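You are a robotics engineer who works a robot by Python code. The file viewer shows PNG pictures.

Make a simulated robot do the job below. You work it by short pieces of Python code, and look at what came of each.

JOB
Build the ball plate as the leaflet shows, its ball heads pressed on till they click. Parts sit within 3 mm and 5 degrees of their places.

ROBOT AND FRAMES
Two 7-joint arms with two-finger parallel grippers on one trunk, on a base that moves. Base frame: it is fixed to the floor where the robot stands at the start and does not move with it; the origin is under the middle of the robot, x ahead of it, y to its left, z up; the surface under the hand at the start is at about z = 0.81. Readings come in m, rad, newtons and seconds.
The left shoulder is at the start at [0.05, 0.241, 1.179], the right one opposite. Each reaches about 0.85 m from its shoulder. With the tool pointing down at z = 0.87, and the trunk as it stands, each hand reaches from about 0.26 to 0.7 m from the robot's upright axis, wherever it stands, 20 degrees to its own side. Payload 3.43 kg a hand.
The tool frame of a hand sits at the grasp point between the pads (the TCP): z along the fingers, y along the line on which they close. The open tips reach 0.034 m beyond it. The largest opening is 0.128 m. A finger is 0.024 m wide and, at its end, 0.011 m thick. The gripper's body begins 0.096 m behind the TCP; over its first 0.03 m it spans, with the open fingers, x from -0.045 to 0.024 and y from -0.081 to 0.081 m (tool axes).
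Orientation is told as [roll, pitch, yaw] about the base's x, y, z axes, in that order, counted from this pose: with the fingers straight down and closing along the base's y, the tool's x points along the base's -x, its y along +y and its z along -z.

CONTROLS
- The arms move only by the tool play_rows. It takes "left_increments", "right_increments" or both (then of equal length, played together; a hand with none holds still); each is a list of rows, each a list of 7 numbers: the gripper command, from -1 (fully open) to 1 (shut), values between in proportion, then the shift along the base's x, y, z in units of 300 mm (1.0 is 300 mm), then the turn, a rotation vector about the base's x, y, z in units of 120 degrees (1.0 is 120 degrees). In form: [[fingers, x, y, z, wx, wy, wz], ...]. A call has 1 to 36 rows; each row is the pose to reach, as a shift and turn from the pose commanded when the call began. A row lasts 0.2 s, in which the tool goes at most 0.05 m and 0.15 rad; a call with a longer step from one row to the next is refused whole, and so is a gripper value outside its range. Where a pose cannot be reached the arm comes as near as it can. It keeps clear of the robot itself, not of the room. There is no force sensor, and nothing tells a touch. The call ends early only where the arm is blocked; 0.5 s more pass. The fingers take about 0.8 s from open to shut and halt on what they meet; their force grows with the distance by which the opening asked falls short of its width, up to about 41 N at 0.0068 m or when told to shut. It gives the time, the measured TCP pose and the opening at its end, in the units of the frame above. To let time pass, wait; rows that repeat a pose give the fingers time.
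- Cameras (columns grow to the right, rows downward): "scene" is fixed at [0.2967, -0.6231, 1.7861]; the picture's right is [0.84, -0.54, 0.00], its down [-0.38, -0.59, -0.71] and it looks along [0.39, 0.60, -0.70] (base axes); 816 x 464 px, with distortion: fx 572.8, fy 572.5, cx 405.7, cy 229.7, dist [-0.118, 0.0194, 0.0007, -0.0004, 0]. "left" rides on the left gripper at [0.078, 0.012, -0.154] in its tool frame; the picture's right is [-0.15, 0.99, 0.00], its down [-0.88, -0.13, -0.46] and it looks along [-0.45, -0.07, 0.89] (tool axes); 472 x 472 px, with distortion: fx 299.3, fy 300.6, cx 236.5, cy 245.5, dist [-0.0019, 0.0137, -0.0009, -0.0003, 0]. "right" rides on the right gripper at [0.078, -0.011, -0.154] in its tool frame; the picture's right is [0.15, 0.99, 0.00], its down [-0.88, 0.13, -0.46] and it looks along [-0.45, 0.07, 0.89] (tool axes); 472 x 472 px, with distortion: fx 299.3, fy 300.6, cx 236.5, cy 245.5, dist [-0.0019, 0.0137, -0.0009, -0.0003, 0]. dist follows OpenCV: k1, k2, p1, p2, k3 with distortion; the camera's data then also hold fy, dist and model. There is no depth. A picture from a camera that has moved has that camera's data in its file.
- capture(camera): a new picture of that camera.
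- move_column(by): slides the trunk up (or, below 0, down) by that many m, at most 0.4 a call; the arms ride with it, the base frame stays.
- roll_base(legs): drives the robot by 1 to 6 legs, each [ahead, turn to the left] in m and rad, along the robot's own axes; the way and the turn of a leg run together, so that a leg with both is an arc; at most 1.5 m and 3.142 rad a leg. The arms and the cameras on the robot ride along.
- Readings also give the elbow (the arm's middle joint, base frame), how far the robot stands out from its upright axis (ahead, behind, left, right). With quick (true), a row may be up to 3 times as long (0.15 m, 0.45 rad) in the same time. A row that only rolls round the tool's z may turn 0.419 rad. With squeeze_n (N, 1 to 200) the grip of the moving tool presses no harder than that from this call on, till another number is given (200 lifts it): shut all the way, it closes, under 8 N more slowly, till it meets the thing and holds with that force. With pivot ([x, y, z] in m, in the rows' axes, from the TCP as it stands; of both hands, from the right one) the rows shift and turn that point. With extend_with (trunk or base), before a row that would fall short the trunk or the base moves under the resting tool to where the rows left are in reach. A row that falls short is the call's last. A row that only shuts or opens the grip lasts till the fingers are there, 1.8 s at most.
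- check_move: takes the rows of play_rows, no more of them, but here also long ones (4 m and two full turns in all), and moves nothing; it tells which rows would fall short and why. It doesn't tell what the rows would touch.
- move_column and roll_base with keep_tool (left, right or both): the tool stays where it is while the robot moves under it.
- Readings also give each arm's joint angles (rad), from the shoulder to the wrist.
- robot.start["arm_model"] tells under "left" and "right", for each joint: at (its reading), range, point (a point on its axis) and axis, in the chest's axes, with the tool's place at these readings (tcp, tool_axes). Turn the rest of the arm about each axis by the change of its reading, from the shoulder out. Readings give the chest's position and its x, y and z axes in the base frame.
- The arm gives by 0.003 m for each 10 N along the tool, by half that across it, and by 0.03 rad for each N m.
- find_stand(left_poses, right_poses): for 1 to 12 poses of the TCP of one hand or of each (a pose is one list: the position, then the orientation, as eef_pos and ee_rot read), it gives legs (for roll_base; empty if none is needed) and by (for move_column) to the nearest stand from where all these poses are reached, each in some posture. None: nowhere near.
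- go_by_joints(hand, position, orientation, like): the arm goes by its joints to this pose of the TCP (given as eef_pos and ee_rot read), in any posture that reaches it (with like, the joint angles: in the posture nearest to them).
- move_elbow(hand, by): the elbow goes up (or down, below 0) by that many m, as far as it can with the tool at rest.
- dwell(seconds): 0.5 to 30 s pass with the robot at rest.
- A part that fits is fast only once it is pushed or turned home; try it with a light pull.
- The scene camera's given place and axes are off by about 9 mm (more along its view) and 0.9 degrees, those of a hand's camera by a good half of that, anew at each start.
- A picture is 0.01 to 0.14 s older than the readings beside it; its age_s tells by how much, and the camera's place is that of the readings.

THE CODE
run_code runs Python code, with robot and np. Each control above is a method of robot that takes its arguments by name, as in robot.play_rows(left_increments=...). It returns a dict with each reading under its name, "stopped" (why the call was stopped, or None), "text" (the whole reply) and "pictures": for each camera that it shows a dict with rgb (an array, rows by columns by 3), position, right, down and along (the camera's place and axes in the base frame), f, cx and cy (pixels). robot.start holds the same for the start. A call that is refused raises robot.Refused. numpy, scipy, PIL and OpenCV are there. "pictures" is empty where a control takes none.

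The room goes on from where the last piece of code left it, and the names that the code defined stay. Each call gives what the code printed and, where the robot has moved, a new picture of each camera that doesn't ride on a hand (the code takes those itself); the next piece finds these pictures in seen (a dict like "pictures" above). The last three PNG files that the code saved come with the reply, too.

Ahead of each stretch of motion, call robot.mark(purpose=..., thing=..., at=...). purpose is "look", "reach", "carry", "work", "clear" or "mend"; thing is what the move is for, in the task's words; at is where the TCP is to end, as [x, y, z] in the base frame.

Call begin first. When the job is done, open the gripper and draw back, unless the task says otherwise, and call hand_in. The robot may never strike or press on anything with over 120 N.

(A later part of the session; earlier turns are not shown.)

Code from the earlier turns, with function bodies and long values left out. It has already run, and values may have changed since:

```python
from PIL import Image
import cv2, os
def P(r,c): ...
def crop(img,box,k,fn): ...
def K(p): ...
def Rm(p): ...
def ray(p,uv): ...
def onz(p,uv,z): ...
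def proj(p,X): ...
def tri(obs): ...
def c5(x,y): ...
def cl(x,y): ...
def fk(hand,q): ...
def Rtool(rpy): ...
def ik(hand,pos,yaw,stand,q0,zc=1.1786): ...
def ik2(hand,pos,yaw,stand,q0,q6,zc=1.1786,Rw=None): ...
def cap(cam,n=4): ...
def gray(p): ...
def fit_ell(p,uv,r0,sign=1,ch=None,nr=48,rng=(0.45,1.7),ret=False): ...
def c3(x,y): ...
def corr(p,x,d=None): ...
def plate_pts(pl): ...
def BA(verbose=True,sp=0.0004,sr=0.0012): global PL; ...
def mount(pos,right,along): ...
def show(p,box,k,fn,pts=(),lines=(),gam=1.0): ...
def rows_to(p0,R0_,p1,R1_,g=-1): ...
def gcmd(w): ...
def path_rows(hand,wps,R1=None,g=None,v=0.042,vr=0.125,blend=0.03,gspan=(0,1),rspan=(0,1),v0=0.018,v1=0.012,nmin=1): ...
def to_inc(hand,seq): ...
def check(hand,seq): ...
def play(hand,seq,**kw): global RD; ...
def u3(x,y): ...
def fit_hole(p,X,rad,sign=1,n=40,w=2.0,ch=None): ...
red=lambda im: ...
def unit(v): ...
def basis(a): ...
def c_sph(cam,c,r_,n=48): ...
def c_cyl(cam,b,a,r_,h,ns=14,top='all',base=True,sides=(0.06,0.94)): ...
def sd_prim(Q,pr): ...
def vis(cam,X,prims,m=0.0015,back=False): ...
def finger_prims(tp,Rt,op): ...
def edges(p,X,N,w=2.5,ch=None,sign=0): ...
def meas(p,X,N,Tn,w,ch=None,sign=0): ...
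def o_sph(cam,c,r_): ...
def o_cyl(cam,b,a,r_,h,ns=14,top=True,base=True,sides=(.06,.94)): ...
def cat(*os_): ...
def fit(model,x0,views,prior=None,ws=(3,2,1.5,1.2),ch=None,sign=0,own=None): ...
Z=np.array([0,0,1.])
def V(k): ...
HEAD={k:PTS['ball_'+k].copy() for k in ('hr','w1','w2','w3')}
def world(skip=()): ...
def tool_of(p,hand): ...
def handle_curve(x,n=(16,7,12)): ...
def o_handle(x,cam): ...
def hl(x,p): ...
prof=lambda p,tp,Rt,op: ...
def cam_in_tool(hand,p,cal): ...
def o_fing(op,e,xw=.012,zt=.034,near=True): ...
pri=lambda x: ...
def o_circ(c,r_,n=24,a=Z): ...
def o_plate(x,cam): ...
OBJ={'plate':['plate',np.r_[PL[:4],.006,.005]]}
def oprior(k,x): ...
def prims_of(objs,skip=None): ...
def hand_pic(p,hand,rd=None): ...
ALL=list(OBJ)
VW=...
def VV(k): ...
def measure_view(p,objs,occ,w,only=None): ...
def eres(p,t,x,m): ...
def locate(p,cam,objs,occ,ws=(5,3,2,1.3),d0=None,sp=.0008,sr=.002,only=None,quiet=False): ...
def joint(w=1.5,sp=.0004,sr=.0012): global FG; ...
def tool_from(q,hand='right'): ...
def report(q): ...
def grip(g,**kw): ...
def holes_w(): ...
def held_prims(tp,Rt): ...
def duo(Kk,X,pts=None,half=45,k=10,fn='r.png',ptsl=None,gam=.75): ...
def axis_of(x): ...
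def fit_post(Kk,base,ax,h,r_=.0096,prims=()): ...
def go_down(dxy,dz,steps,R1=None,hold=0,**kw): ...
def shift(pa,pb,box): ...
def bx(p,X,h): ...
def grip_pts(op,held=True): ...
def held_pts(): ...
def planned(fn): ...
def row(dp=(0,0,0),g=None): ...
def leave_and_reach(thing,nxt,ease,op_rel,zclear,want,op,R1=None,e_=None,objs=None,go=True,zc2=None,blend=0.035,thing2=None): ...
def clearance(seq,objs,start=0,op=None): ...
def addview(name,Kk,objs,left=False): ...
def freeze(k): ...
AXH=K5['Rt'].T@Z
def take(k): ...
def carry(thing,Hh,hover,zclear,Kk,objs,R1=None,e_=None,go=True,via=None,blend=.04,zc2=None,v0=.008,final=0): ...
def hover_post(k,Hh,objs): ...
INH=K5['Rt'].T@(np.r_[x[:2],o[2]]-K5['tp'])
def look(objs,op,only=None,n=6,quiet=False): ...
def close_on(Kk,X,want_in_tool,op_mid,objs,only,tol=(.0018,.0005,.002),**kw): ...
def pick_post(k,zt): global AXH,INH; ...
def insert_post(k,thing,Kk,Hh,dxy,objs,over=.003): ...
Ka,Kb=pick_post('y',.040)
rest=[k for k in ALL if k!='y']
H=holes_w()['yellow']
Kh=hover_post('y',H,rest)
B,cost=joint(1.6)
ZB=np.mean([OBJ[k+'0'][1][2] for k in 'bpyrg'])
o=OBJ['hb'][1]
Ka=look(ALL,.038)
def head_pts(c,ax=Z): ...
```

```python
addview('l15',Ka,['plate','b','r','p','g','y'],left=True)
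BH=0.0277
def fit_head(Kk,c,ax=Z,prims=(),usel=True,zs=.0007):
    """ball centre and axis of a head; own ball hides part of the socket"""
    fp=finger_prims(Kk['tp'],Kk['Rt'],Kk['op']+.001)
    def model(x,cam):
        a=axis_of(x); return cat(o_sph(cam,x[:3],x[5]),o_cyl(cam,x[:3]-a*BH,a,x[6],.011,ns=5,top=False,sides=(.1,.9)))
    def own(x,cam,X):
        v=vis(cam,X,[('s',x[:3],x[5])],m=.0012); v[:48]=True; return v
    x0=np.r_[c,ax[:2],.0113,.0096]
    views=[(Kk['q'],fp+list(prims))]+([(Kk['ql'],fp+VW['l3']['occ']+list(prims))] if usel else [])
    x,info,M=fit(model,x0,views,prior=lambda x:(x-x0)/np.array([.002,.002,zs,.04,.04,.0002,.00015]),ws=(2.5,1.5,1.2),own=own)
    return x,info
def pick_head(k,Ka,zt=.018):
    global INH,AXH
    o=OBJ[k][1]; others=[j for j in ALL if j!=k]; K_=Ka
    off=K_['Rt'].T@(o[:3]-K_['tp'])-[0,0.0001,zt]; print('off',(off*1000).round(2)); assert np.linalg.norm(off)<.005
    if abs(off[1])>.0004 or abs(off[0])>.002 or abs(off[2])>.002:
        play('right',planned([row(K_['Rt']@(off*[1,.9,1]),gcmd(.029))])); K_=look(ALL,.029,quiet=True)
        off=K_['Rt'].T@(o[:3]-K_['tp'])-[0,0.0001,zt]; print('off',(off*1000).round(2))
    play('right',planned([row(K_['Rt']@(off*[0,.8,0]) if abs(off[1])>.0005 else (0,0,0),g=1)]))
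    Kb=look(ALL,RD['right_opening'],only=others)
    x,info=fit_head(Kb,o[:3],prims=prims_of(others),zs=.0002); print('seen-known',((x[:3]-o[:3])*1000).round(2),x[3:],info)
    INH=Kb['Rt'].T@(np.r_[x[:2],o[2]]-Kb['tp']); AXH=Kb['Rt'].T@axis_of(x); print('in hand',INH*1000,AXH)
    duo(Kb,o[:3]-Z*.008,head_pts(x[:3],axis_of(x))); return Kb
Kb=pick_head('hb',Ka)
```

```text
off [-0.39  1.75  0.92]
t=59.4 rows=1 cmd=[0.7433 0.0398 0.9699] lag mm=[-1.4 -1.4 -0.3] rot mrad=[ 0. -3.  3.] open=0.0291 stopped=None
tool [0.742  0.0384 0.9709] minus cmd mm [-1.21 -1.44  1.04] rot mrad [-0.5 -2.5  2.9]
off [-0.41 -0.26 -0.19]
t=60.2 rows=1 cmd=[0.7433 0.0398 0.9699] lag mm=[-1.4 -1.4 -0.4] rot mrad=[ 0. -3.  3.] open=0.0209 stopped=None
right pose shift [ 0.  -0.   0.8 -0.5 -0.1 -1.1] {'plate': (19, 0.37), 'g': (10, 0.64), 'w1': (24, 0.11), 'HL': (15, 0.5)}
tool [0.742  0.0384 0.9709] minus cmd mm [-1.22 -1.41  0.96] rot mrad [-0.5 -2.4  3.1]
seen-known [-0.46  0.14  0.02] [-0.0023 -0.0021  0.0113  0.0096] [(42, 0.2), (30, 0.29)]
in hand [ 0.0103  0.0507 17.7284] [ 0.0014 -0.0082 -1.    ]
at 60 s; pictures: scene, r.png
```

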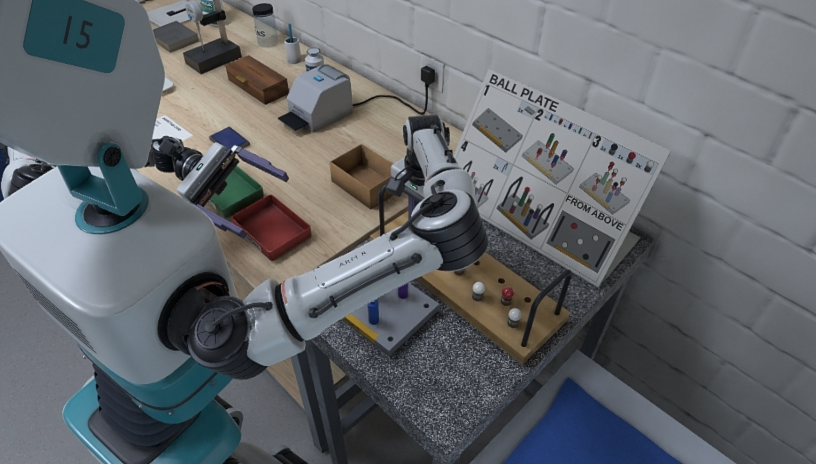

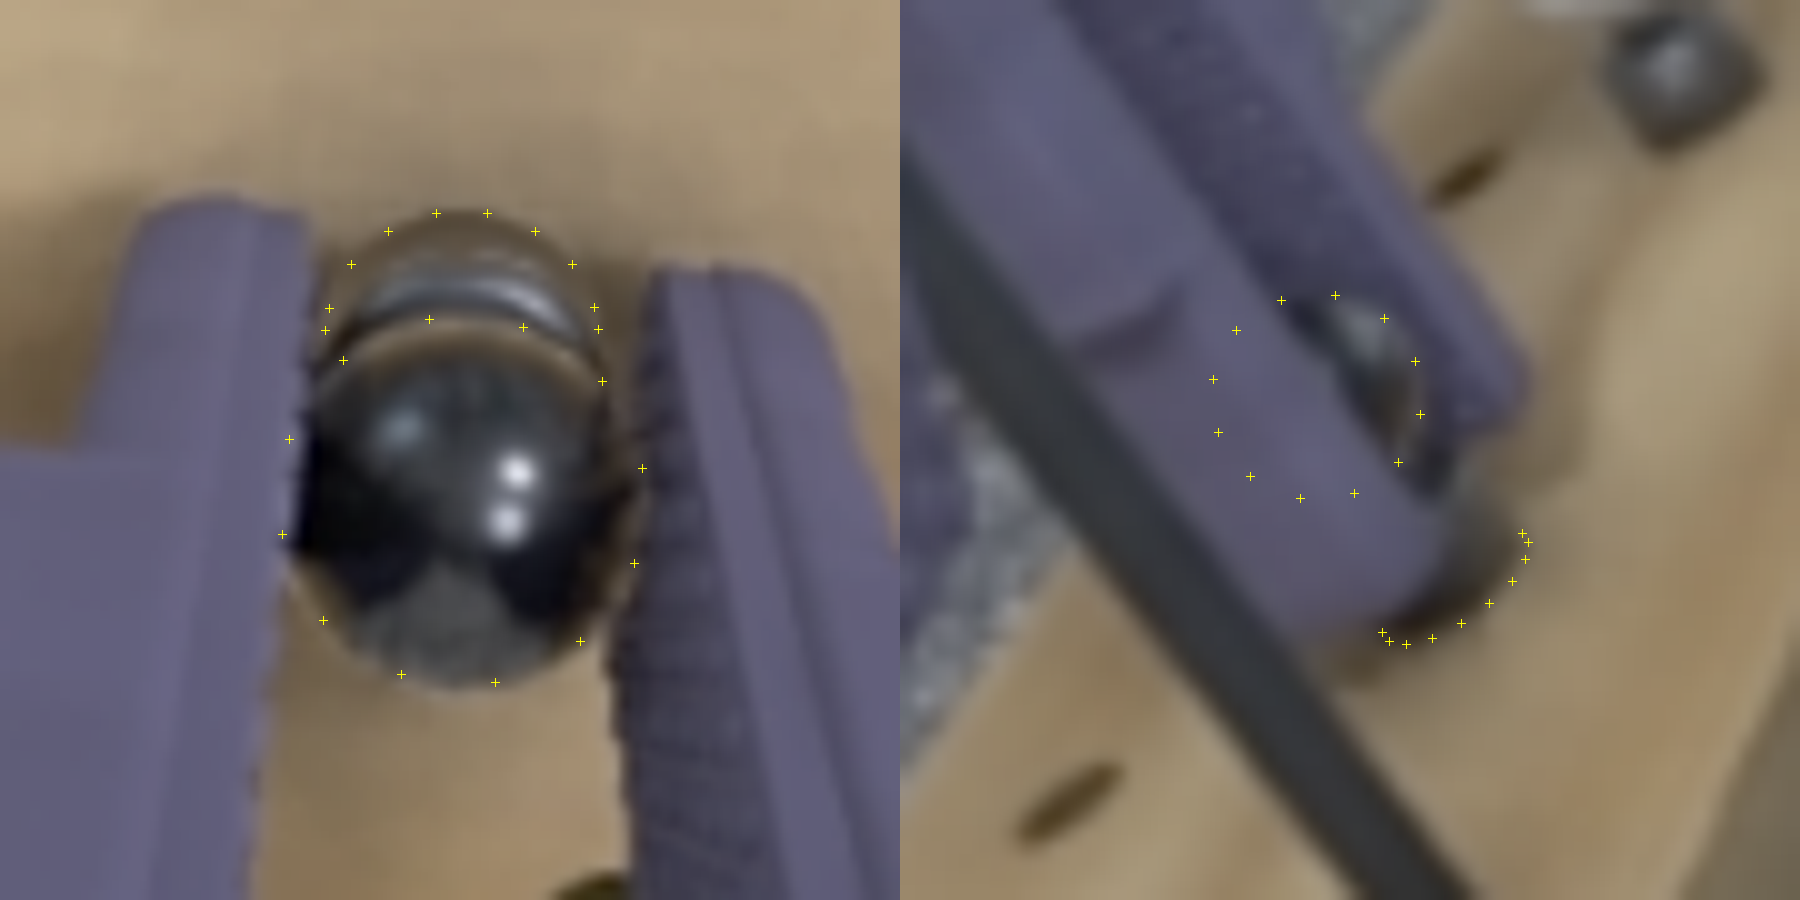

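```python
B,cost=joint(1.3)
for k,n in dict(b='blue',r='red',p='purple',g='green',y='yellow').items(): print(k,((OBJ[k][1][:3]-holes_w()[n])*1000).round(2),OBJ[k][1][3:],'top',OBJ[k][1][2]+OBJ[k][1][3])
take('hb'); rest=[k for k in ALL if k!='hb']
def held_head(): return [('s',INH,.0114),('c',INH-AXH*BH,AXH,.0097,.013)]
HELD=held_head()
def seat(pk): o=OBJ[pk][1]; return np.r_[o[:2],o[2]+o[3]+BH]
H=seat('b'); EP=np.array([-0.0003,-0.0003,0.0003])
carry("black ball head",H,.018,1.075,Kb,rest)
def hover_head(pk,objs):
    Kk=look(objs,RD['right_opening']); c=Kk['tp']+Kk['Rt']@INH; ax=Kk['Rt']@AXH; S=seat(pk)
    print('by grip: ball-seat',((c-S)*1000).round(2),'socket-top',((c-ax*BH-S+Z*BH)*1000).round(2))
    x,info=fit_head(Kk,c,ax,prims=prims_of(objs),zs=.0004); sb=x[:3]-axis_of(x)*BH
    print('seen: ball-seat',((x[:3]-S)*1000).round(2),'socket-top',((sb-S+Z*BH)*1000).round(2),x[3:],info)
    o=OBJ[pk][1]; hp_=head_pts(x[:3],axis_of(x))
    duo(Kk,sb,lambda cam:np.r_[hp_(cam),o_cyl(cam,o[:3],Z,o[4],o[3],ns=4)[0][::2],o_circ(S-Z*(BH-.009),.004,6)[0]],half=54,k=8)
    Kk.update(c=c,ax=ax,seen=x[:3],sb=sb); return Kk
Kh=hover_head('b',rest)
```

```text
b [-0.36 -0.03  0.49] [0.0541 0.0098] top 0.97582406656003
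r [-0.33 -0.27  0.63] [0.0238 0.0098] top 0.9457018271678386
p [-0.19  0.8   0.51] [0.0399 0.0095] top 0.9616139845297207
g [-0.17 -0.15  0.31] [0.0695 0.0094] top 0.9910692049078074
y [-0.45  0.03  0.09] [0.085  0.0095] top 1.0063397748197278
clearance {'b': 9.7, 'y': 19.7, 'HL': 10.4} every row is in reach
t=63.2 rows=13 cmd=[ 0.5671 -0.0716  1.039 ] lag mm=[ 1.1 -0.1  2.1] rot mrad=[-2. -1.  3.] open=0.0209 stopped=None
right pose shift [-1.   0.6  0.1  0.5 -0.  -0.1] {'plate': (48, 0.2), 'b': (31, 0.11), 'p': (44, 0.29), 'r': (47, 0.1)}
tool [ 0.5665 -0.0713  1.0406] minus cmd mm [-0.57  0.3   1.68] rot mrad [-1.5 -1.3  2.9]
by grip: ball-seat [-0.29  0.58 19.38] socket-top [-0.26  0.61 19.38]
seen: ball-seat [-0.61  0.45 19.91] socket-top [-0.46  0.27 19.91] [-0.0054  0.0066  0.0113  0.0096] [(40, 0.11), (17, 0.11)]
at 63 s; pictures: scene, r.png
```

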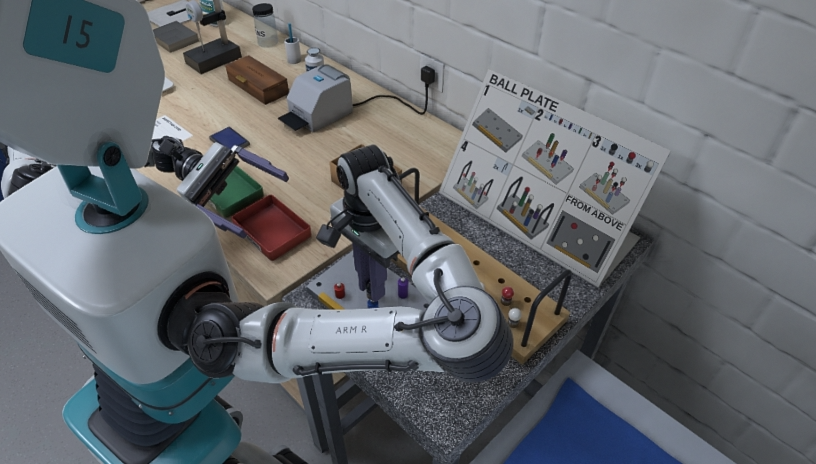

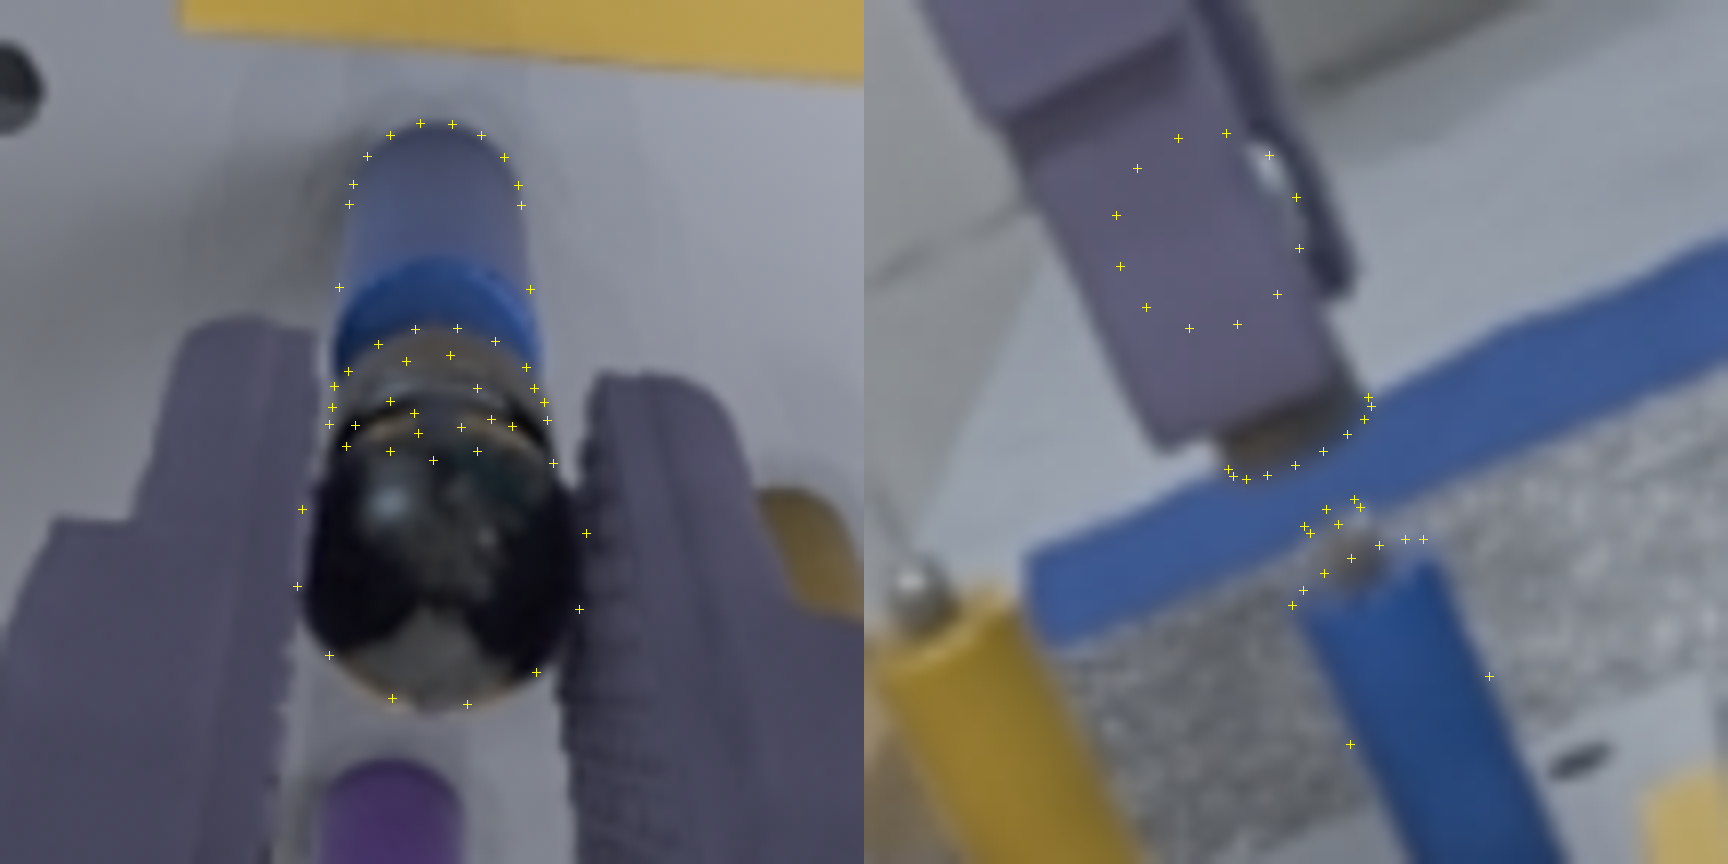

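```python
def state_head(pk,objs,fn='r.png',quiet=True):
    Kk=look(objs,RD['right_opening'],only=[k for k in objs if k!=pk],quiet=quiet); c=Kk['tp']+Kk['Rt']@INH; S=seat(pk); o=OBJ[pk][1]
    print('  by grip: ball-seat',((c-S)*1000).round(2),' force ~',round((Kk['e'][2]-0.0005)/0.0003),'N')
    x,info=fit_head(Kk,c,Z,prims=prims_of([k for k in objs if k!=pk]),zs=.001); print('  seen: ball-seat',((x[:3]-S)*1000).round(2),x[3:5],info)
    duo(Kk,S-Z*.04,lambda cam:o_cyl(cam,o[:3],Z,o[4],o[3],ns=2)[0][::3],half=54,k=8,fn=fn); Kk.update(c=c,seen=x[:3]); return Kk
robot.mark(purpose="carry",thing="black ball head",at=list(map(float,H+Z*INH[2])))
go_down([.0004,-.0004],.0194+.0005,[3,4,4,3,3,2.5])
Ks=state_head('b',rest)
```

```text
t=64.8 rows=6 cmd=[ 0.5675 -0.072   1.0191] lag mm=[-0.4  0.7  3.1] rot mrad=[-1. -3.  4.] open=0.0209 stopped=None
tool [ 0.5671 -0.0717  1.0219] minus cmd mm [-0.38  0.32  2.87] rot mrad [ 0.  -4.6  4. ]
  by grip: ball-seat [0.36 0.23 0.67]  force ~ 8 N
  seen: ball-seat [0.05 0.03 1.23] [0.0193 0.0123] [(42, 0.17), (15, 0.3)]
at 65 s; pictures: scene, r.png
```

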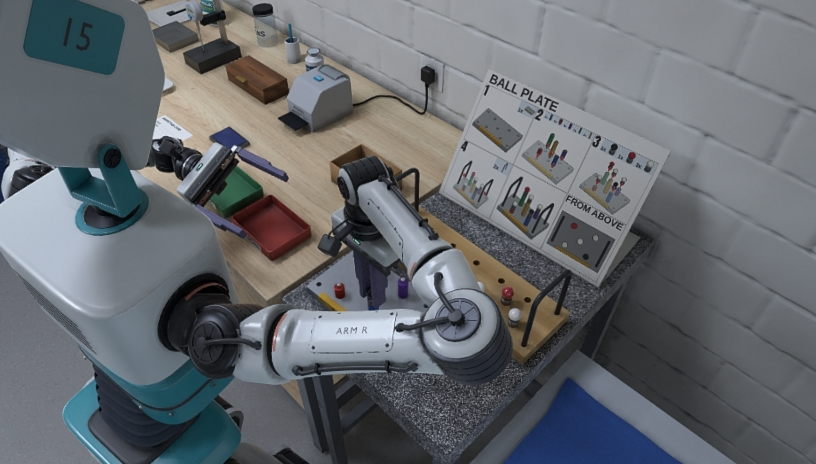

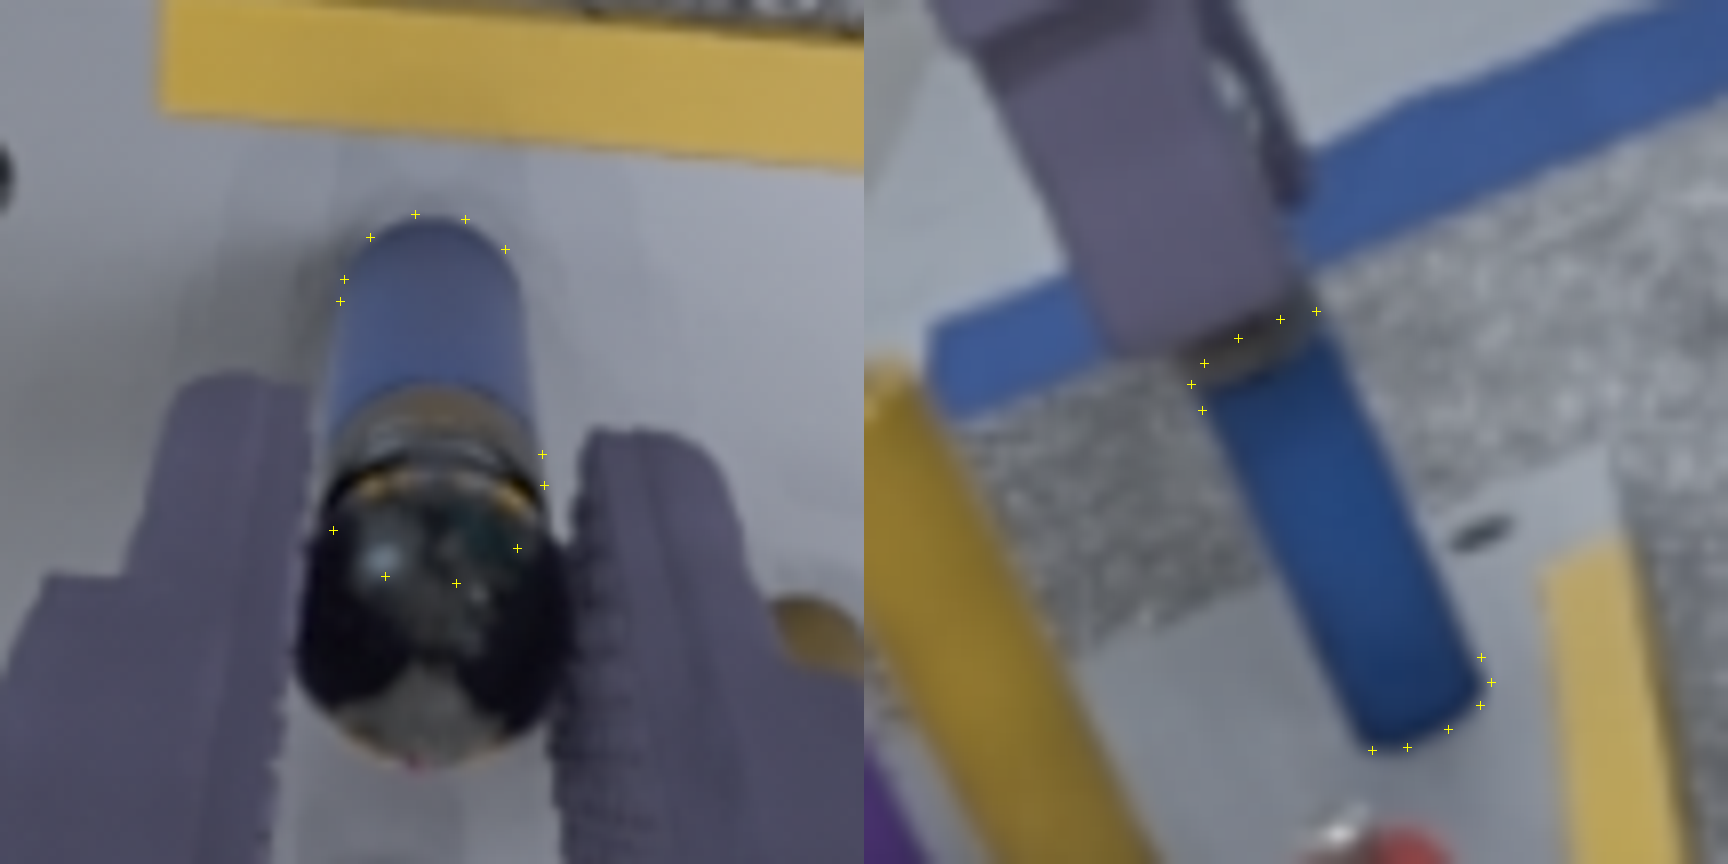

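```python
robot.mark(purpose="work",thing="black ball head",at=list(map(float,H+Z*INH[2])))
go_down([0,0],.009,[1,1,1],hold=1)
Kp=state_head('b',rest)
def rel(Ka_,Kb_,pk):
    """movement in mm (up +) of the hand, the post's foot and the post's upper part against the plate, by the side camera"""
    o=OBJ[pk][1]; p=Ka_['ql']; up=(proj(p,o[:3]+Z*.001)-proj(p,o[:3]))[0]; f=lambda s:round(float(s@up/(up@up)),2)
    ref=np.mean([shift(p,Kb_['ql'],bx(p,holes_w()[k],7))[0] for k in ('FL','BL')],0)
    near=unit((p['position']-o[:3])*[1,1,0])
    out={}
    for nm,X,h in (('foot',o[:3]+near*.0095,5),('joint',o[:3]+Z*o[3]+near*.0095,4),('finger',Ka_['tp']+Ka_['Rt']@[0,.024,-.008],8)):
        s,res=shift(p,Kb_['ql'],bx(p,X,h)); out[nm]=(f(s-ref),float(res))
    out['ball in hand px']=shift(Ka_['q'],Kb_['q'],bx(Ka_['q'],Ka_['c'],14))[0]
    print('  side view mm:',out)
rel(Ks,Kp,'b')
```

```text
t=65.6 rows=4 cmd=[ 0.5675 -0.072   1.0101] lag mm=[-1.   2.1 12.2] rot mrad=[  5. -11.   4.] open=0.0209 stopped=None
tool [ 0.5674 -0.0709  1.0212] minus cmd mm [-0.09  1.18 11.19] rot mrad [  6.  -11.3   3.8]
  by grip: ball-seat [ 0.76  1.19 -0.01]  force ~ 36 N
  seen: ball-seat [0.32 0.98 1.09] [0.0204 0.0266] [(42, 0.2), (14, 0.25)]
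  side view mm: {'foot': (-0.26, 1.04), 'joint': (-1.34, 2.0), 'finger': (-1.15, 1.15), 'ball in hand px': array([-0.06,  0.17])}
at 66 s; pictures: scene, r.png
```

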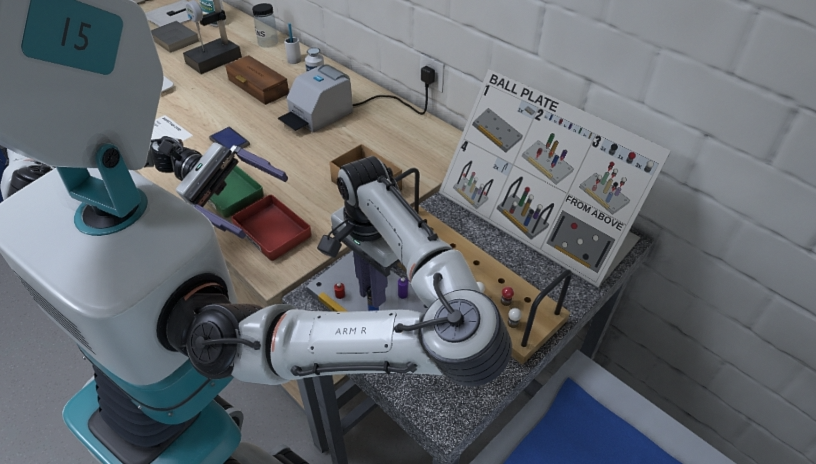

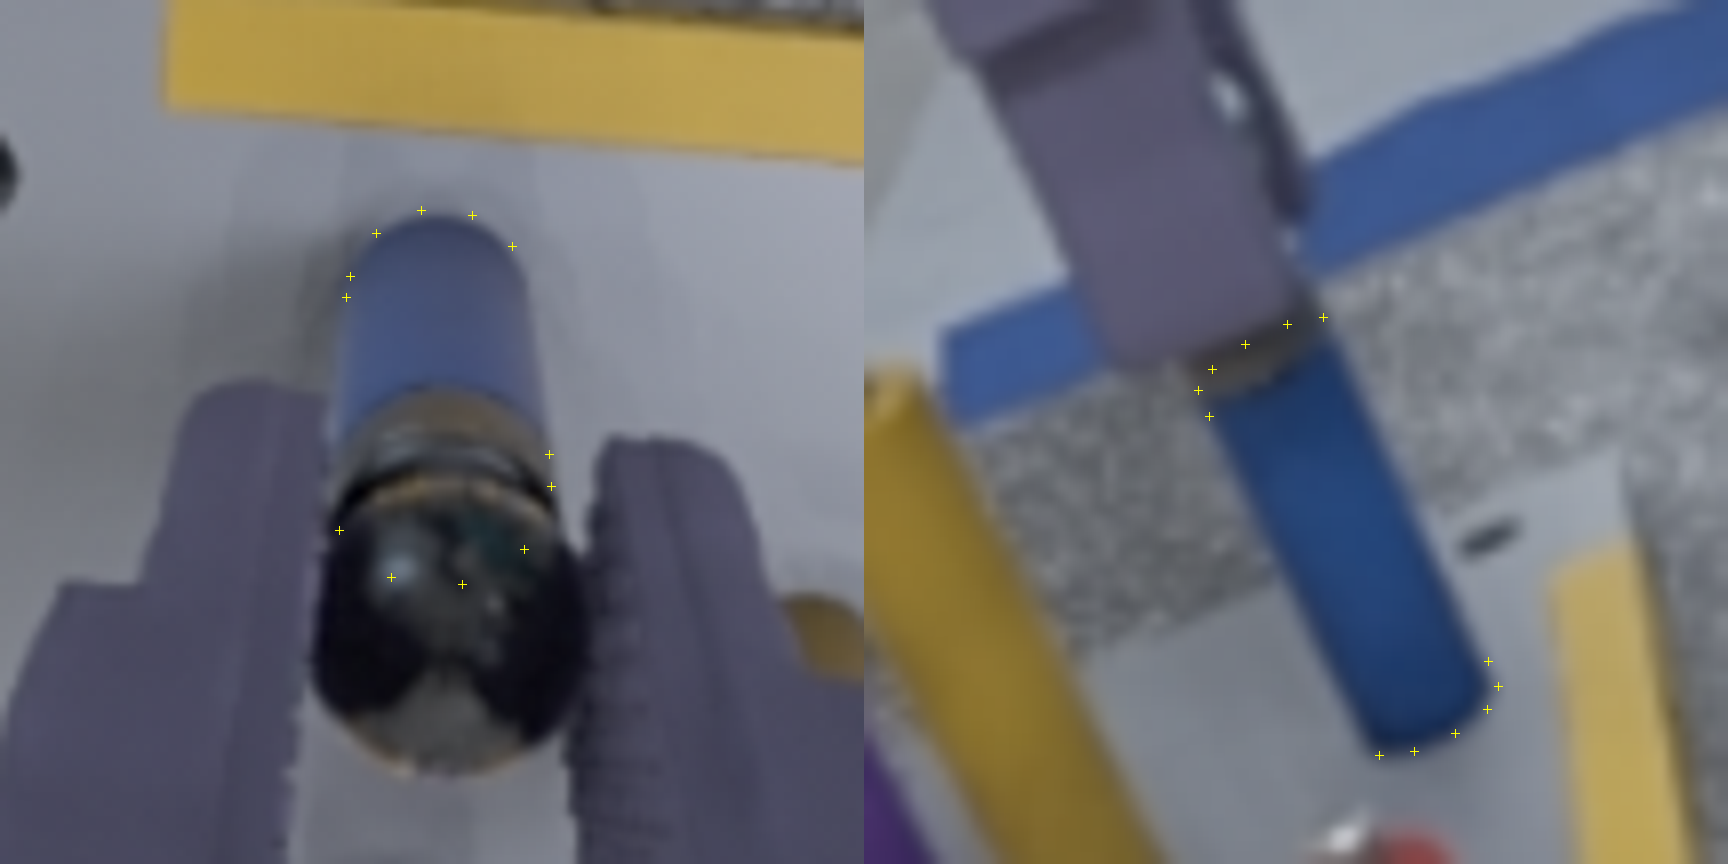

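```python
robot.mark(purpose="work",thing="black ball head",at=list(map(float,H+Z*(INH[2]+.003))))
go_down([0,0],-(.0102+.0035),[3,2,1.5])
Ku=state_head('b',rest); rel(Kp,Ku,'b')
```

```text
t=66.5 rows=3 cmd=[ 0.5675 -0.072   1.0238] lag mm=[ 0.1  0.7 -0.2] rot mrad=[6. 0. 2.] open=0.0209 stopped=None
tool [ 0.5672 -0.0717  1.0226] minus cmd mm [-0.27  0.34 -1.17] rot mrad [ 6.2 -1.2  3.5]
  by grip: ball-seat [0.41 0.36 1.33]  force ~ -6 N
  seen: ball-seat [0.03 0.17 2.38] [0.0306 0.0268] [(40, 0.14), (14, 0.23)]
  side view mm: {'foot': (1.28, 1.7), 'joint': (2.54, 2.19), 'finger': (2.61, 1.24), 'ball in hand px': array([-0.02,  0.06])}
at 67 s; pictures: scene, r.png
```

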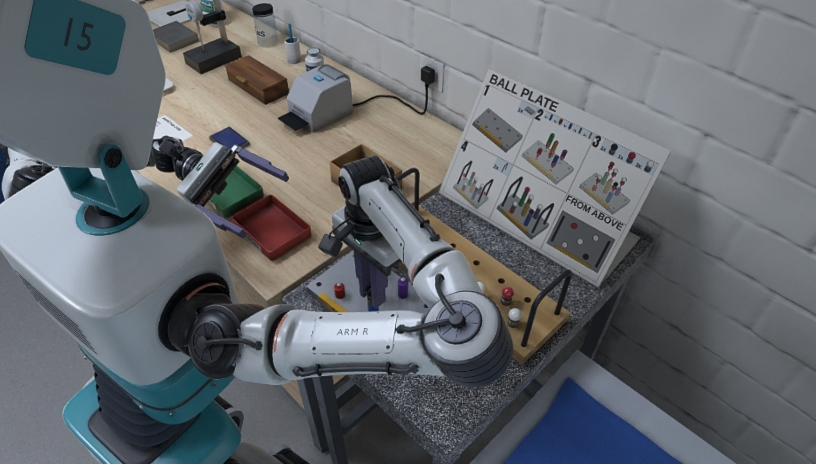

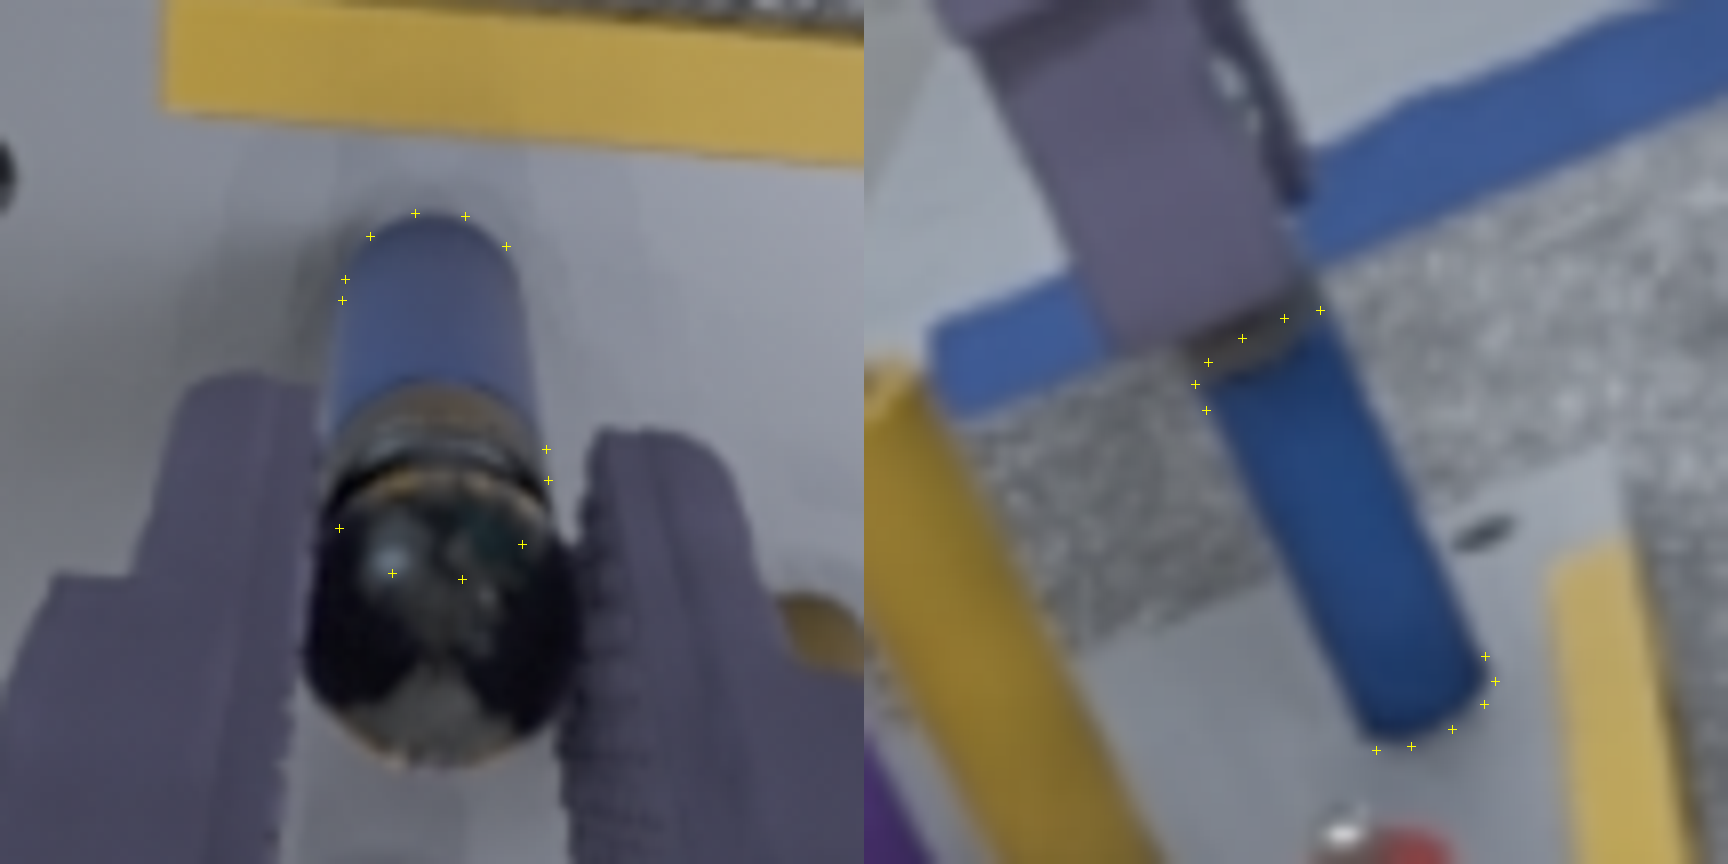

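```python
print('touch->pull'); rel(Ks,Ku,'b'); print('hover->pull'); 
def post_z(Kk,pk,objs):
    o=OBJ[pk][1]; fp=finger_prims(Kk['tp'],Kk['Rt'],Kk['op'])+held_prims(Kk['tp'],Kk['Rt'])+prims_of([k for k in objs if k!=pk])
    x0=np.r_[o[:3],0,0]
    x,info,M=fit(lambda x,cam:o_cyl(cam,x[:3],axis_of(x),o[4],o[3],ns=12,top=False),x0,[(Kk['q'],fp),(Kk['ql'],fp+VW['l3']['occ'])],prior=lambda x:(x-x0)/np.array([.001,.001,.005,.03,.03]),ws=(3,2,1.3))
    return ((x[:3]-o[:3])*1000).round(2),x[3:].round(3),info
for n_,Kk in (('hover',Kh),('touch',Ks),('press',Kp),('pull',Ku)): print(n_,'foot',post_z(Kk,'b',rest),'hand z',round(Kk['tp'][2]*1000,2),(Kk['vl']['d']*1000).round(1))
def strip(Ks_,pk,fn,w=.022,top=.045,res=.0002):
    """side pictures redrawn on the upright plane through the post"""
    o=OBJ[pk][1]; ims=[]
    for Kk in Ks_:
        p=Kk['ql']; n=unit((p['position']-o[:3])*[1,1,0]); t=np.cross(Z,n)
        us=np.arange(-w,w,res); zs=np.arange(o[3]+top,-.012,-res); X=o[:3]+us[None,:,None]*t+zs[:,None,None]*Z
        U=proj(p,X.reshape(-1,3)).reshape(len(zs),len(us),2).astype(np.float32)
        im=cv2.remap(p['img'],U[...,0],U[...,1],cv2.INTER_CUBIC); im=(255*(np.clip(im,0,255)/255)**.7).astype(np.uint8)
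        for z in (-.004,o[3]-.003): im[np.argmin(np.abs(zs-z)),::6]=(255,255,0)
        ims.append(im)
    Image.fromarray(np.hstack(ims)).resize((2*sum(i.shape[1] for i in ims),2*ims[0].shape[0]),Image.BICUBIC).save(fn)
strip([Kh,Ks,Kp,Ku],'b','z.png')
```

```text
touch->pull
  side view mm: {'foot': (1.02, 1.94), 'joint': (1.2, 1.16), 'finger': (1.47, 1.25), 'ball in hand px': array([-0.08,  0.23])}
hover->pull
hover foot (array([-0.11, -0.15, -0.05]), array([-0.001,  0.003]), [(35, 0.1), (39, 0.2)]) hand z 1040.63 [ 0.1 -0.2  0.   0.1  0.4 -0.6]
touch foot (array([ 0.41, -0.11,  0.04]), array([-0.002,  0.004]), [(27, 0.09), (39, 0.2)]) hand z 1021.92 [ 0.1 -0.  -0.1  0.4  0.5 -0.9]
press foot (array([ 0.43, -0.11,  0.05]), array([0.003, 0.016]), [(28, 0.08), (38, 0.2)]) hand z 1021.24 [ 0.5 -0.2 -0.2  0.9  0.1  0.9]
pull foot (array([ 0.03, -0.39,  1.09]), array([0.003, 0.007]), [(26, 0.08), (39, 0.19)]) hand z 1022.58 [-0.1 -0.5  0.1  0.4  0.3 -1.5]
at 67 s; pictures: z.png
```

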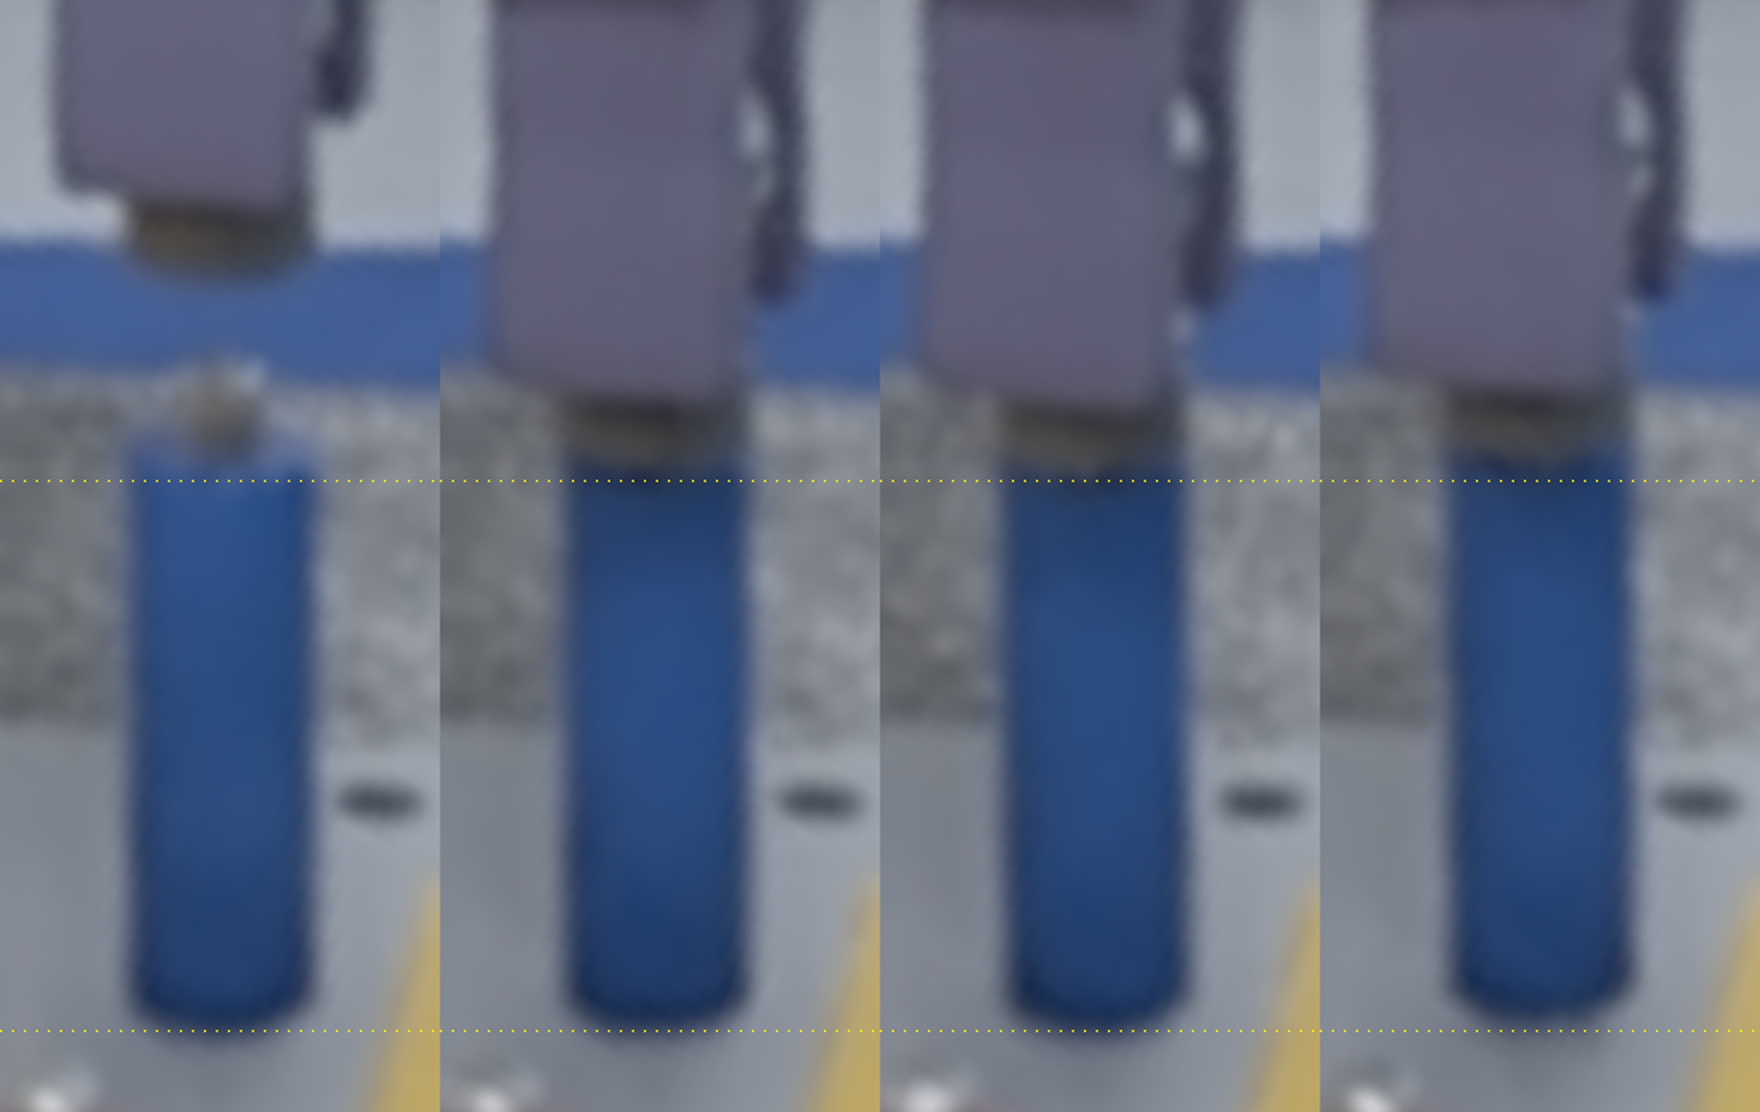

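```python
robot.mark(purpose="work",thing="black ball head",at=list(map(float,H+Z*INH[2])))
go_down([0,0],.0055,[3,2.5])
Kd=look(rest,.0209,only=[k for k in rest if k!='b'],quiet=True); print('foot',post_z(Kd,'b',rest))
OBJ['hb'][1][:3]=H+Z*.0006; HELD=[]
o=OBJ['hr'][1]
leave_and_reach("black ball head","red ball head",.002,.038,1.085,o[:3]+Z*.018,.036,zc2=1.05,go=False)
```

```text
t=67.1 rows=2 cmd=[ 0.5675 -0.072   1.0183] lag mm=[-0.7  0.2  3.4] rot mrad=[ 5. -2.  2.] open=0.0209 stopped=None
tool [ 0.5669 -0.072   1.0216] minus cmd mm [-0.57 -0.01  3.32] rot mrad [ 6.2 -3.1  3.2]
foot (array([ 0.03, -0.44, -0.07]), array([-0.001,  0.002]), [(27, 0.1), (39, 0.2)])
clearance {'y': 20.0, 'hr': 6.4, 'w2': 13.0, 'w3': 10.1, 'hb': 8.0, 'HR': 8.4} every row is in reach
at 67 s; pictures: scene
```

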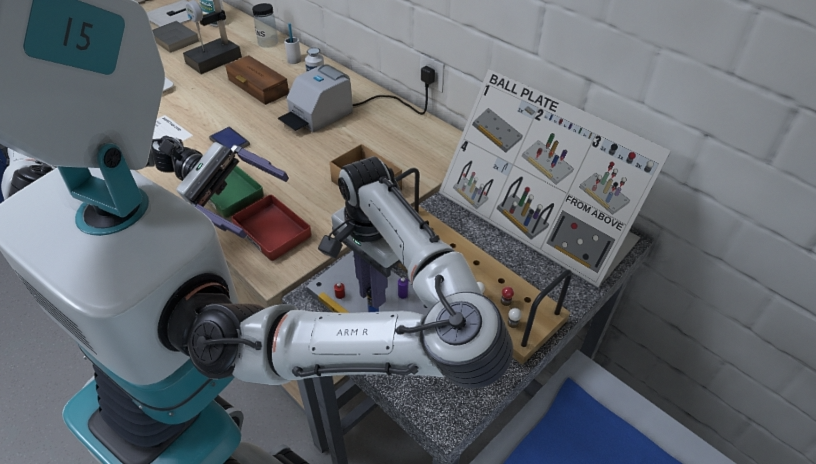

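```python
EB=np.array([-0.0007,-0.0003,0.0005])
leave_and_reach("black ball head","red ball head",.003,.038,1.085,o[:3]+Z*.0185,.036,zc2=1.055)
Ka=look(ALL,.036); print('ball in tool',Ka['Rt'].T@(o[:3]-Ka['tp'])*1000)
duo(Ka,o[:3]-Z*.008,head_pts(o[:3]),half=60,k=7); show(Ka['ql'],(140,130,340,300),6,'l.png',gam=.8)
```

```text
clearance {'hr': 6.7, 'w2': 12.9, 'w3': 10.4, 'hb': 7.9, 'HR': 8.7} every row is in reach
t=68.0 rows=2 cmd=[ 0.5675 -0.072   1.0213] lag mm=[-1.5 -0.7 -0.9] rot mrad=[ 5. -5.  3.] open=0.0384 stopped=None
t=71.0 rows=13 cmd=[ 0.7999 -0.1687  0.9707] lag mm=[ 1.  -0.1 -2.9] rot mrad=[ 2.  2. -4.] open=0.0363 stopped=None
right pose shift [ 0.3  0.1 -0.  -0.1 -0.  -0.7] {'plate': (16, 0.3), 'hr': (23, 0.3), 'w1': (24, 0.1), 'w2': (23, 0.1), 'w3': (24, 0.15), 'HR': (16, 0.2)}
tool [ 0.8009 -0.1696  0.9685] minus cmd mm [ 1.05 -0.94 -2.23] rot mrad [ 1.4  0.9 -5.1]
ball in tool [ 1.5458  1.0609 15.769 ]
at 71 s; pictures: scene, r.png, l.png
```

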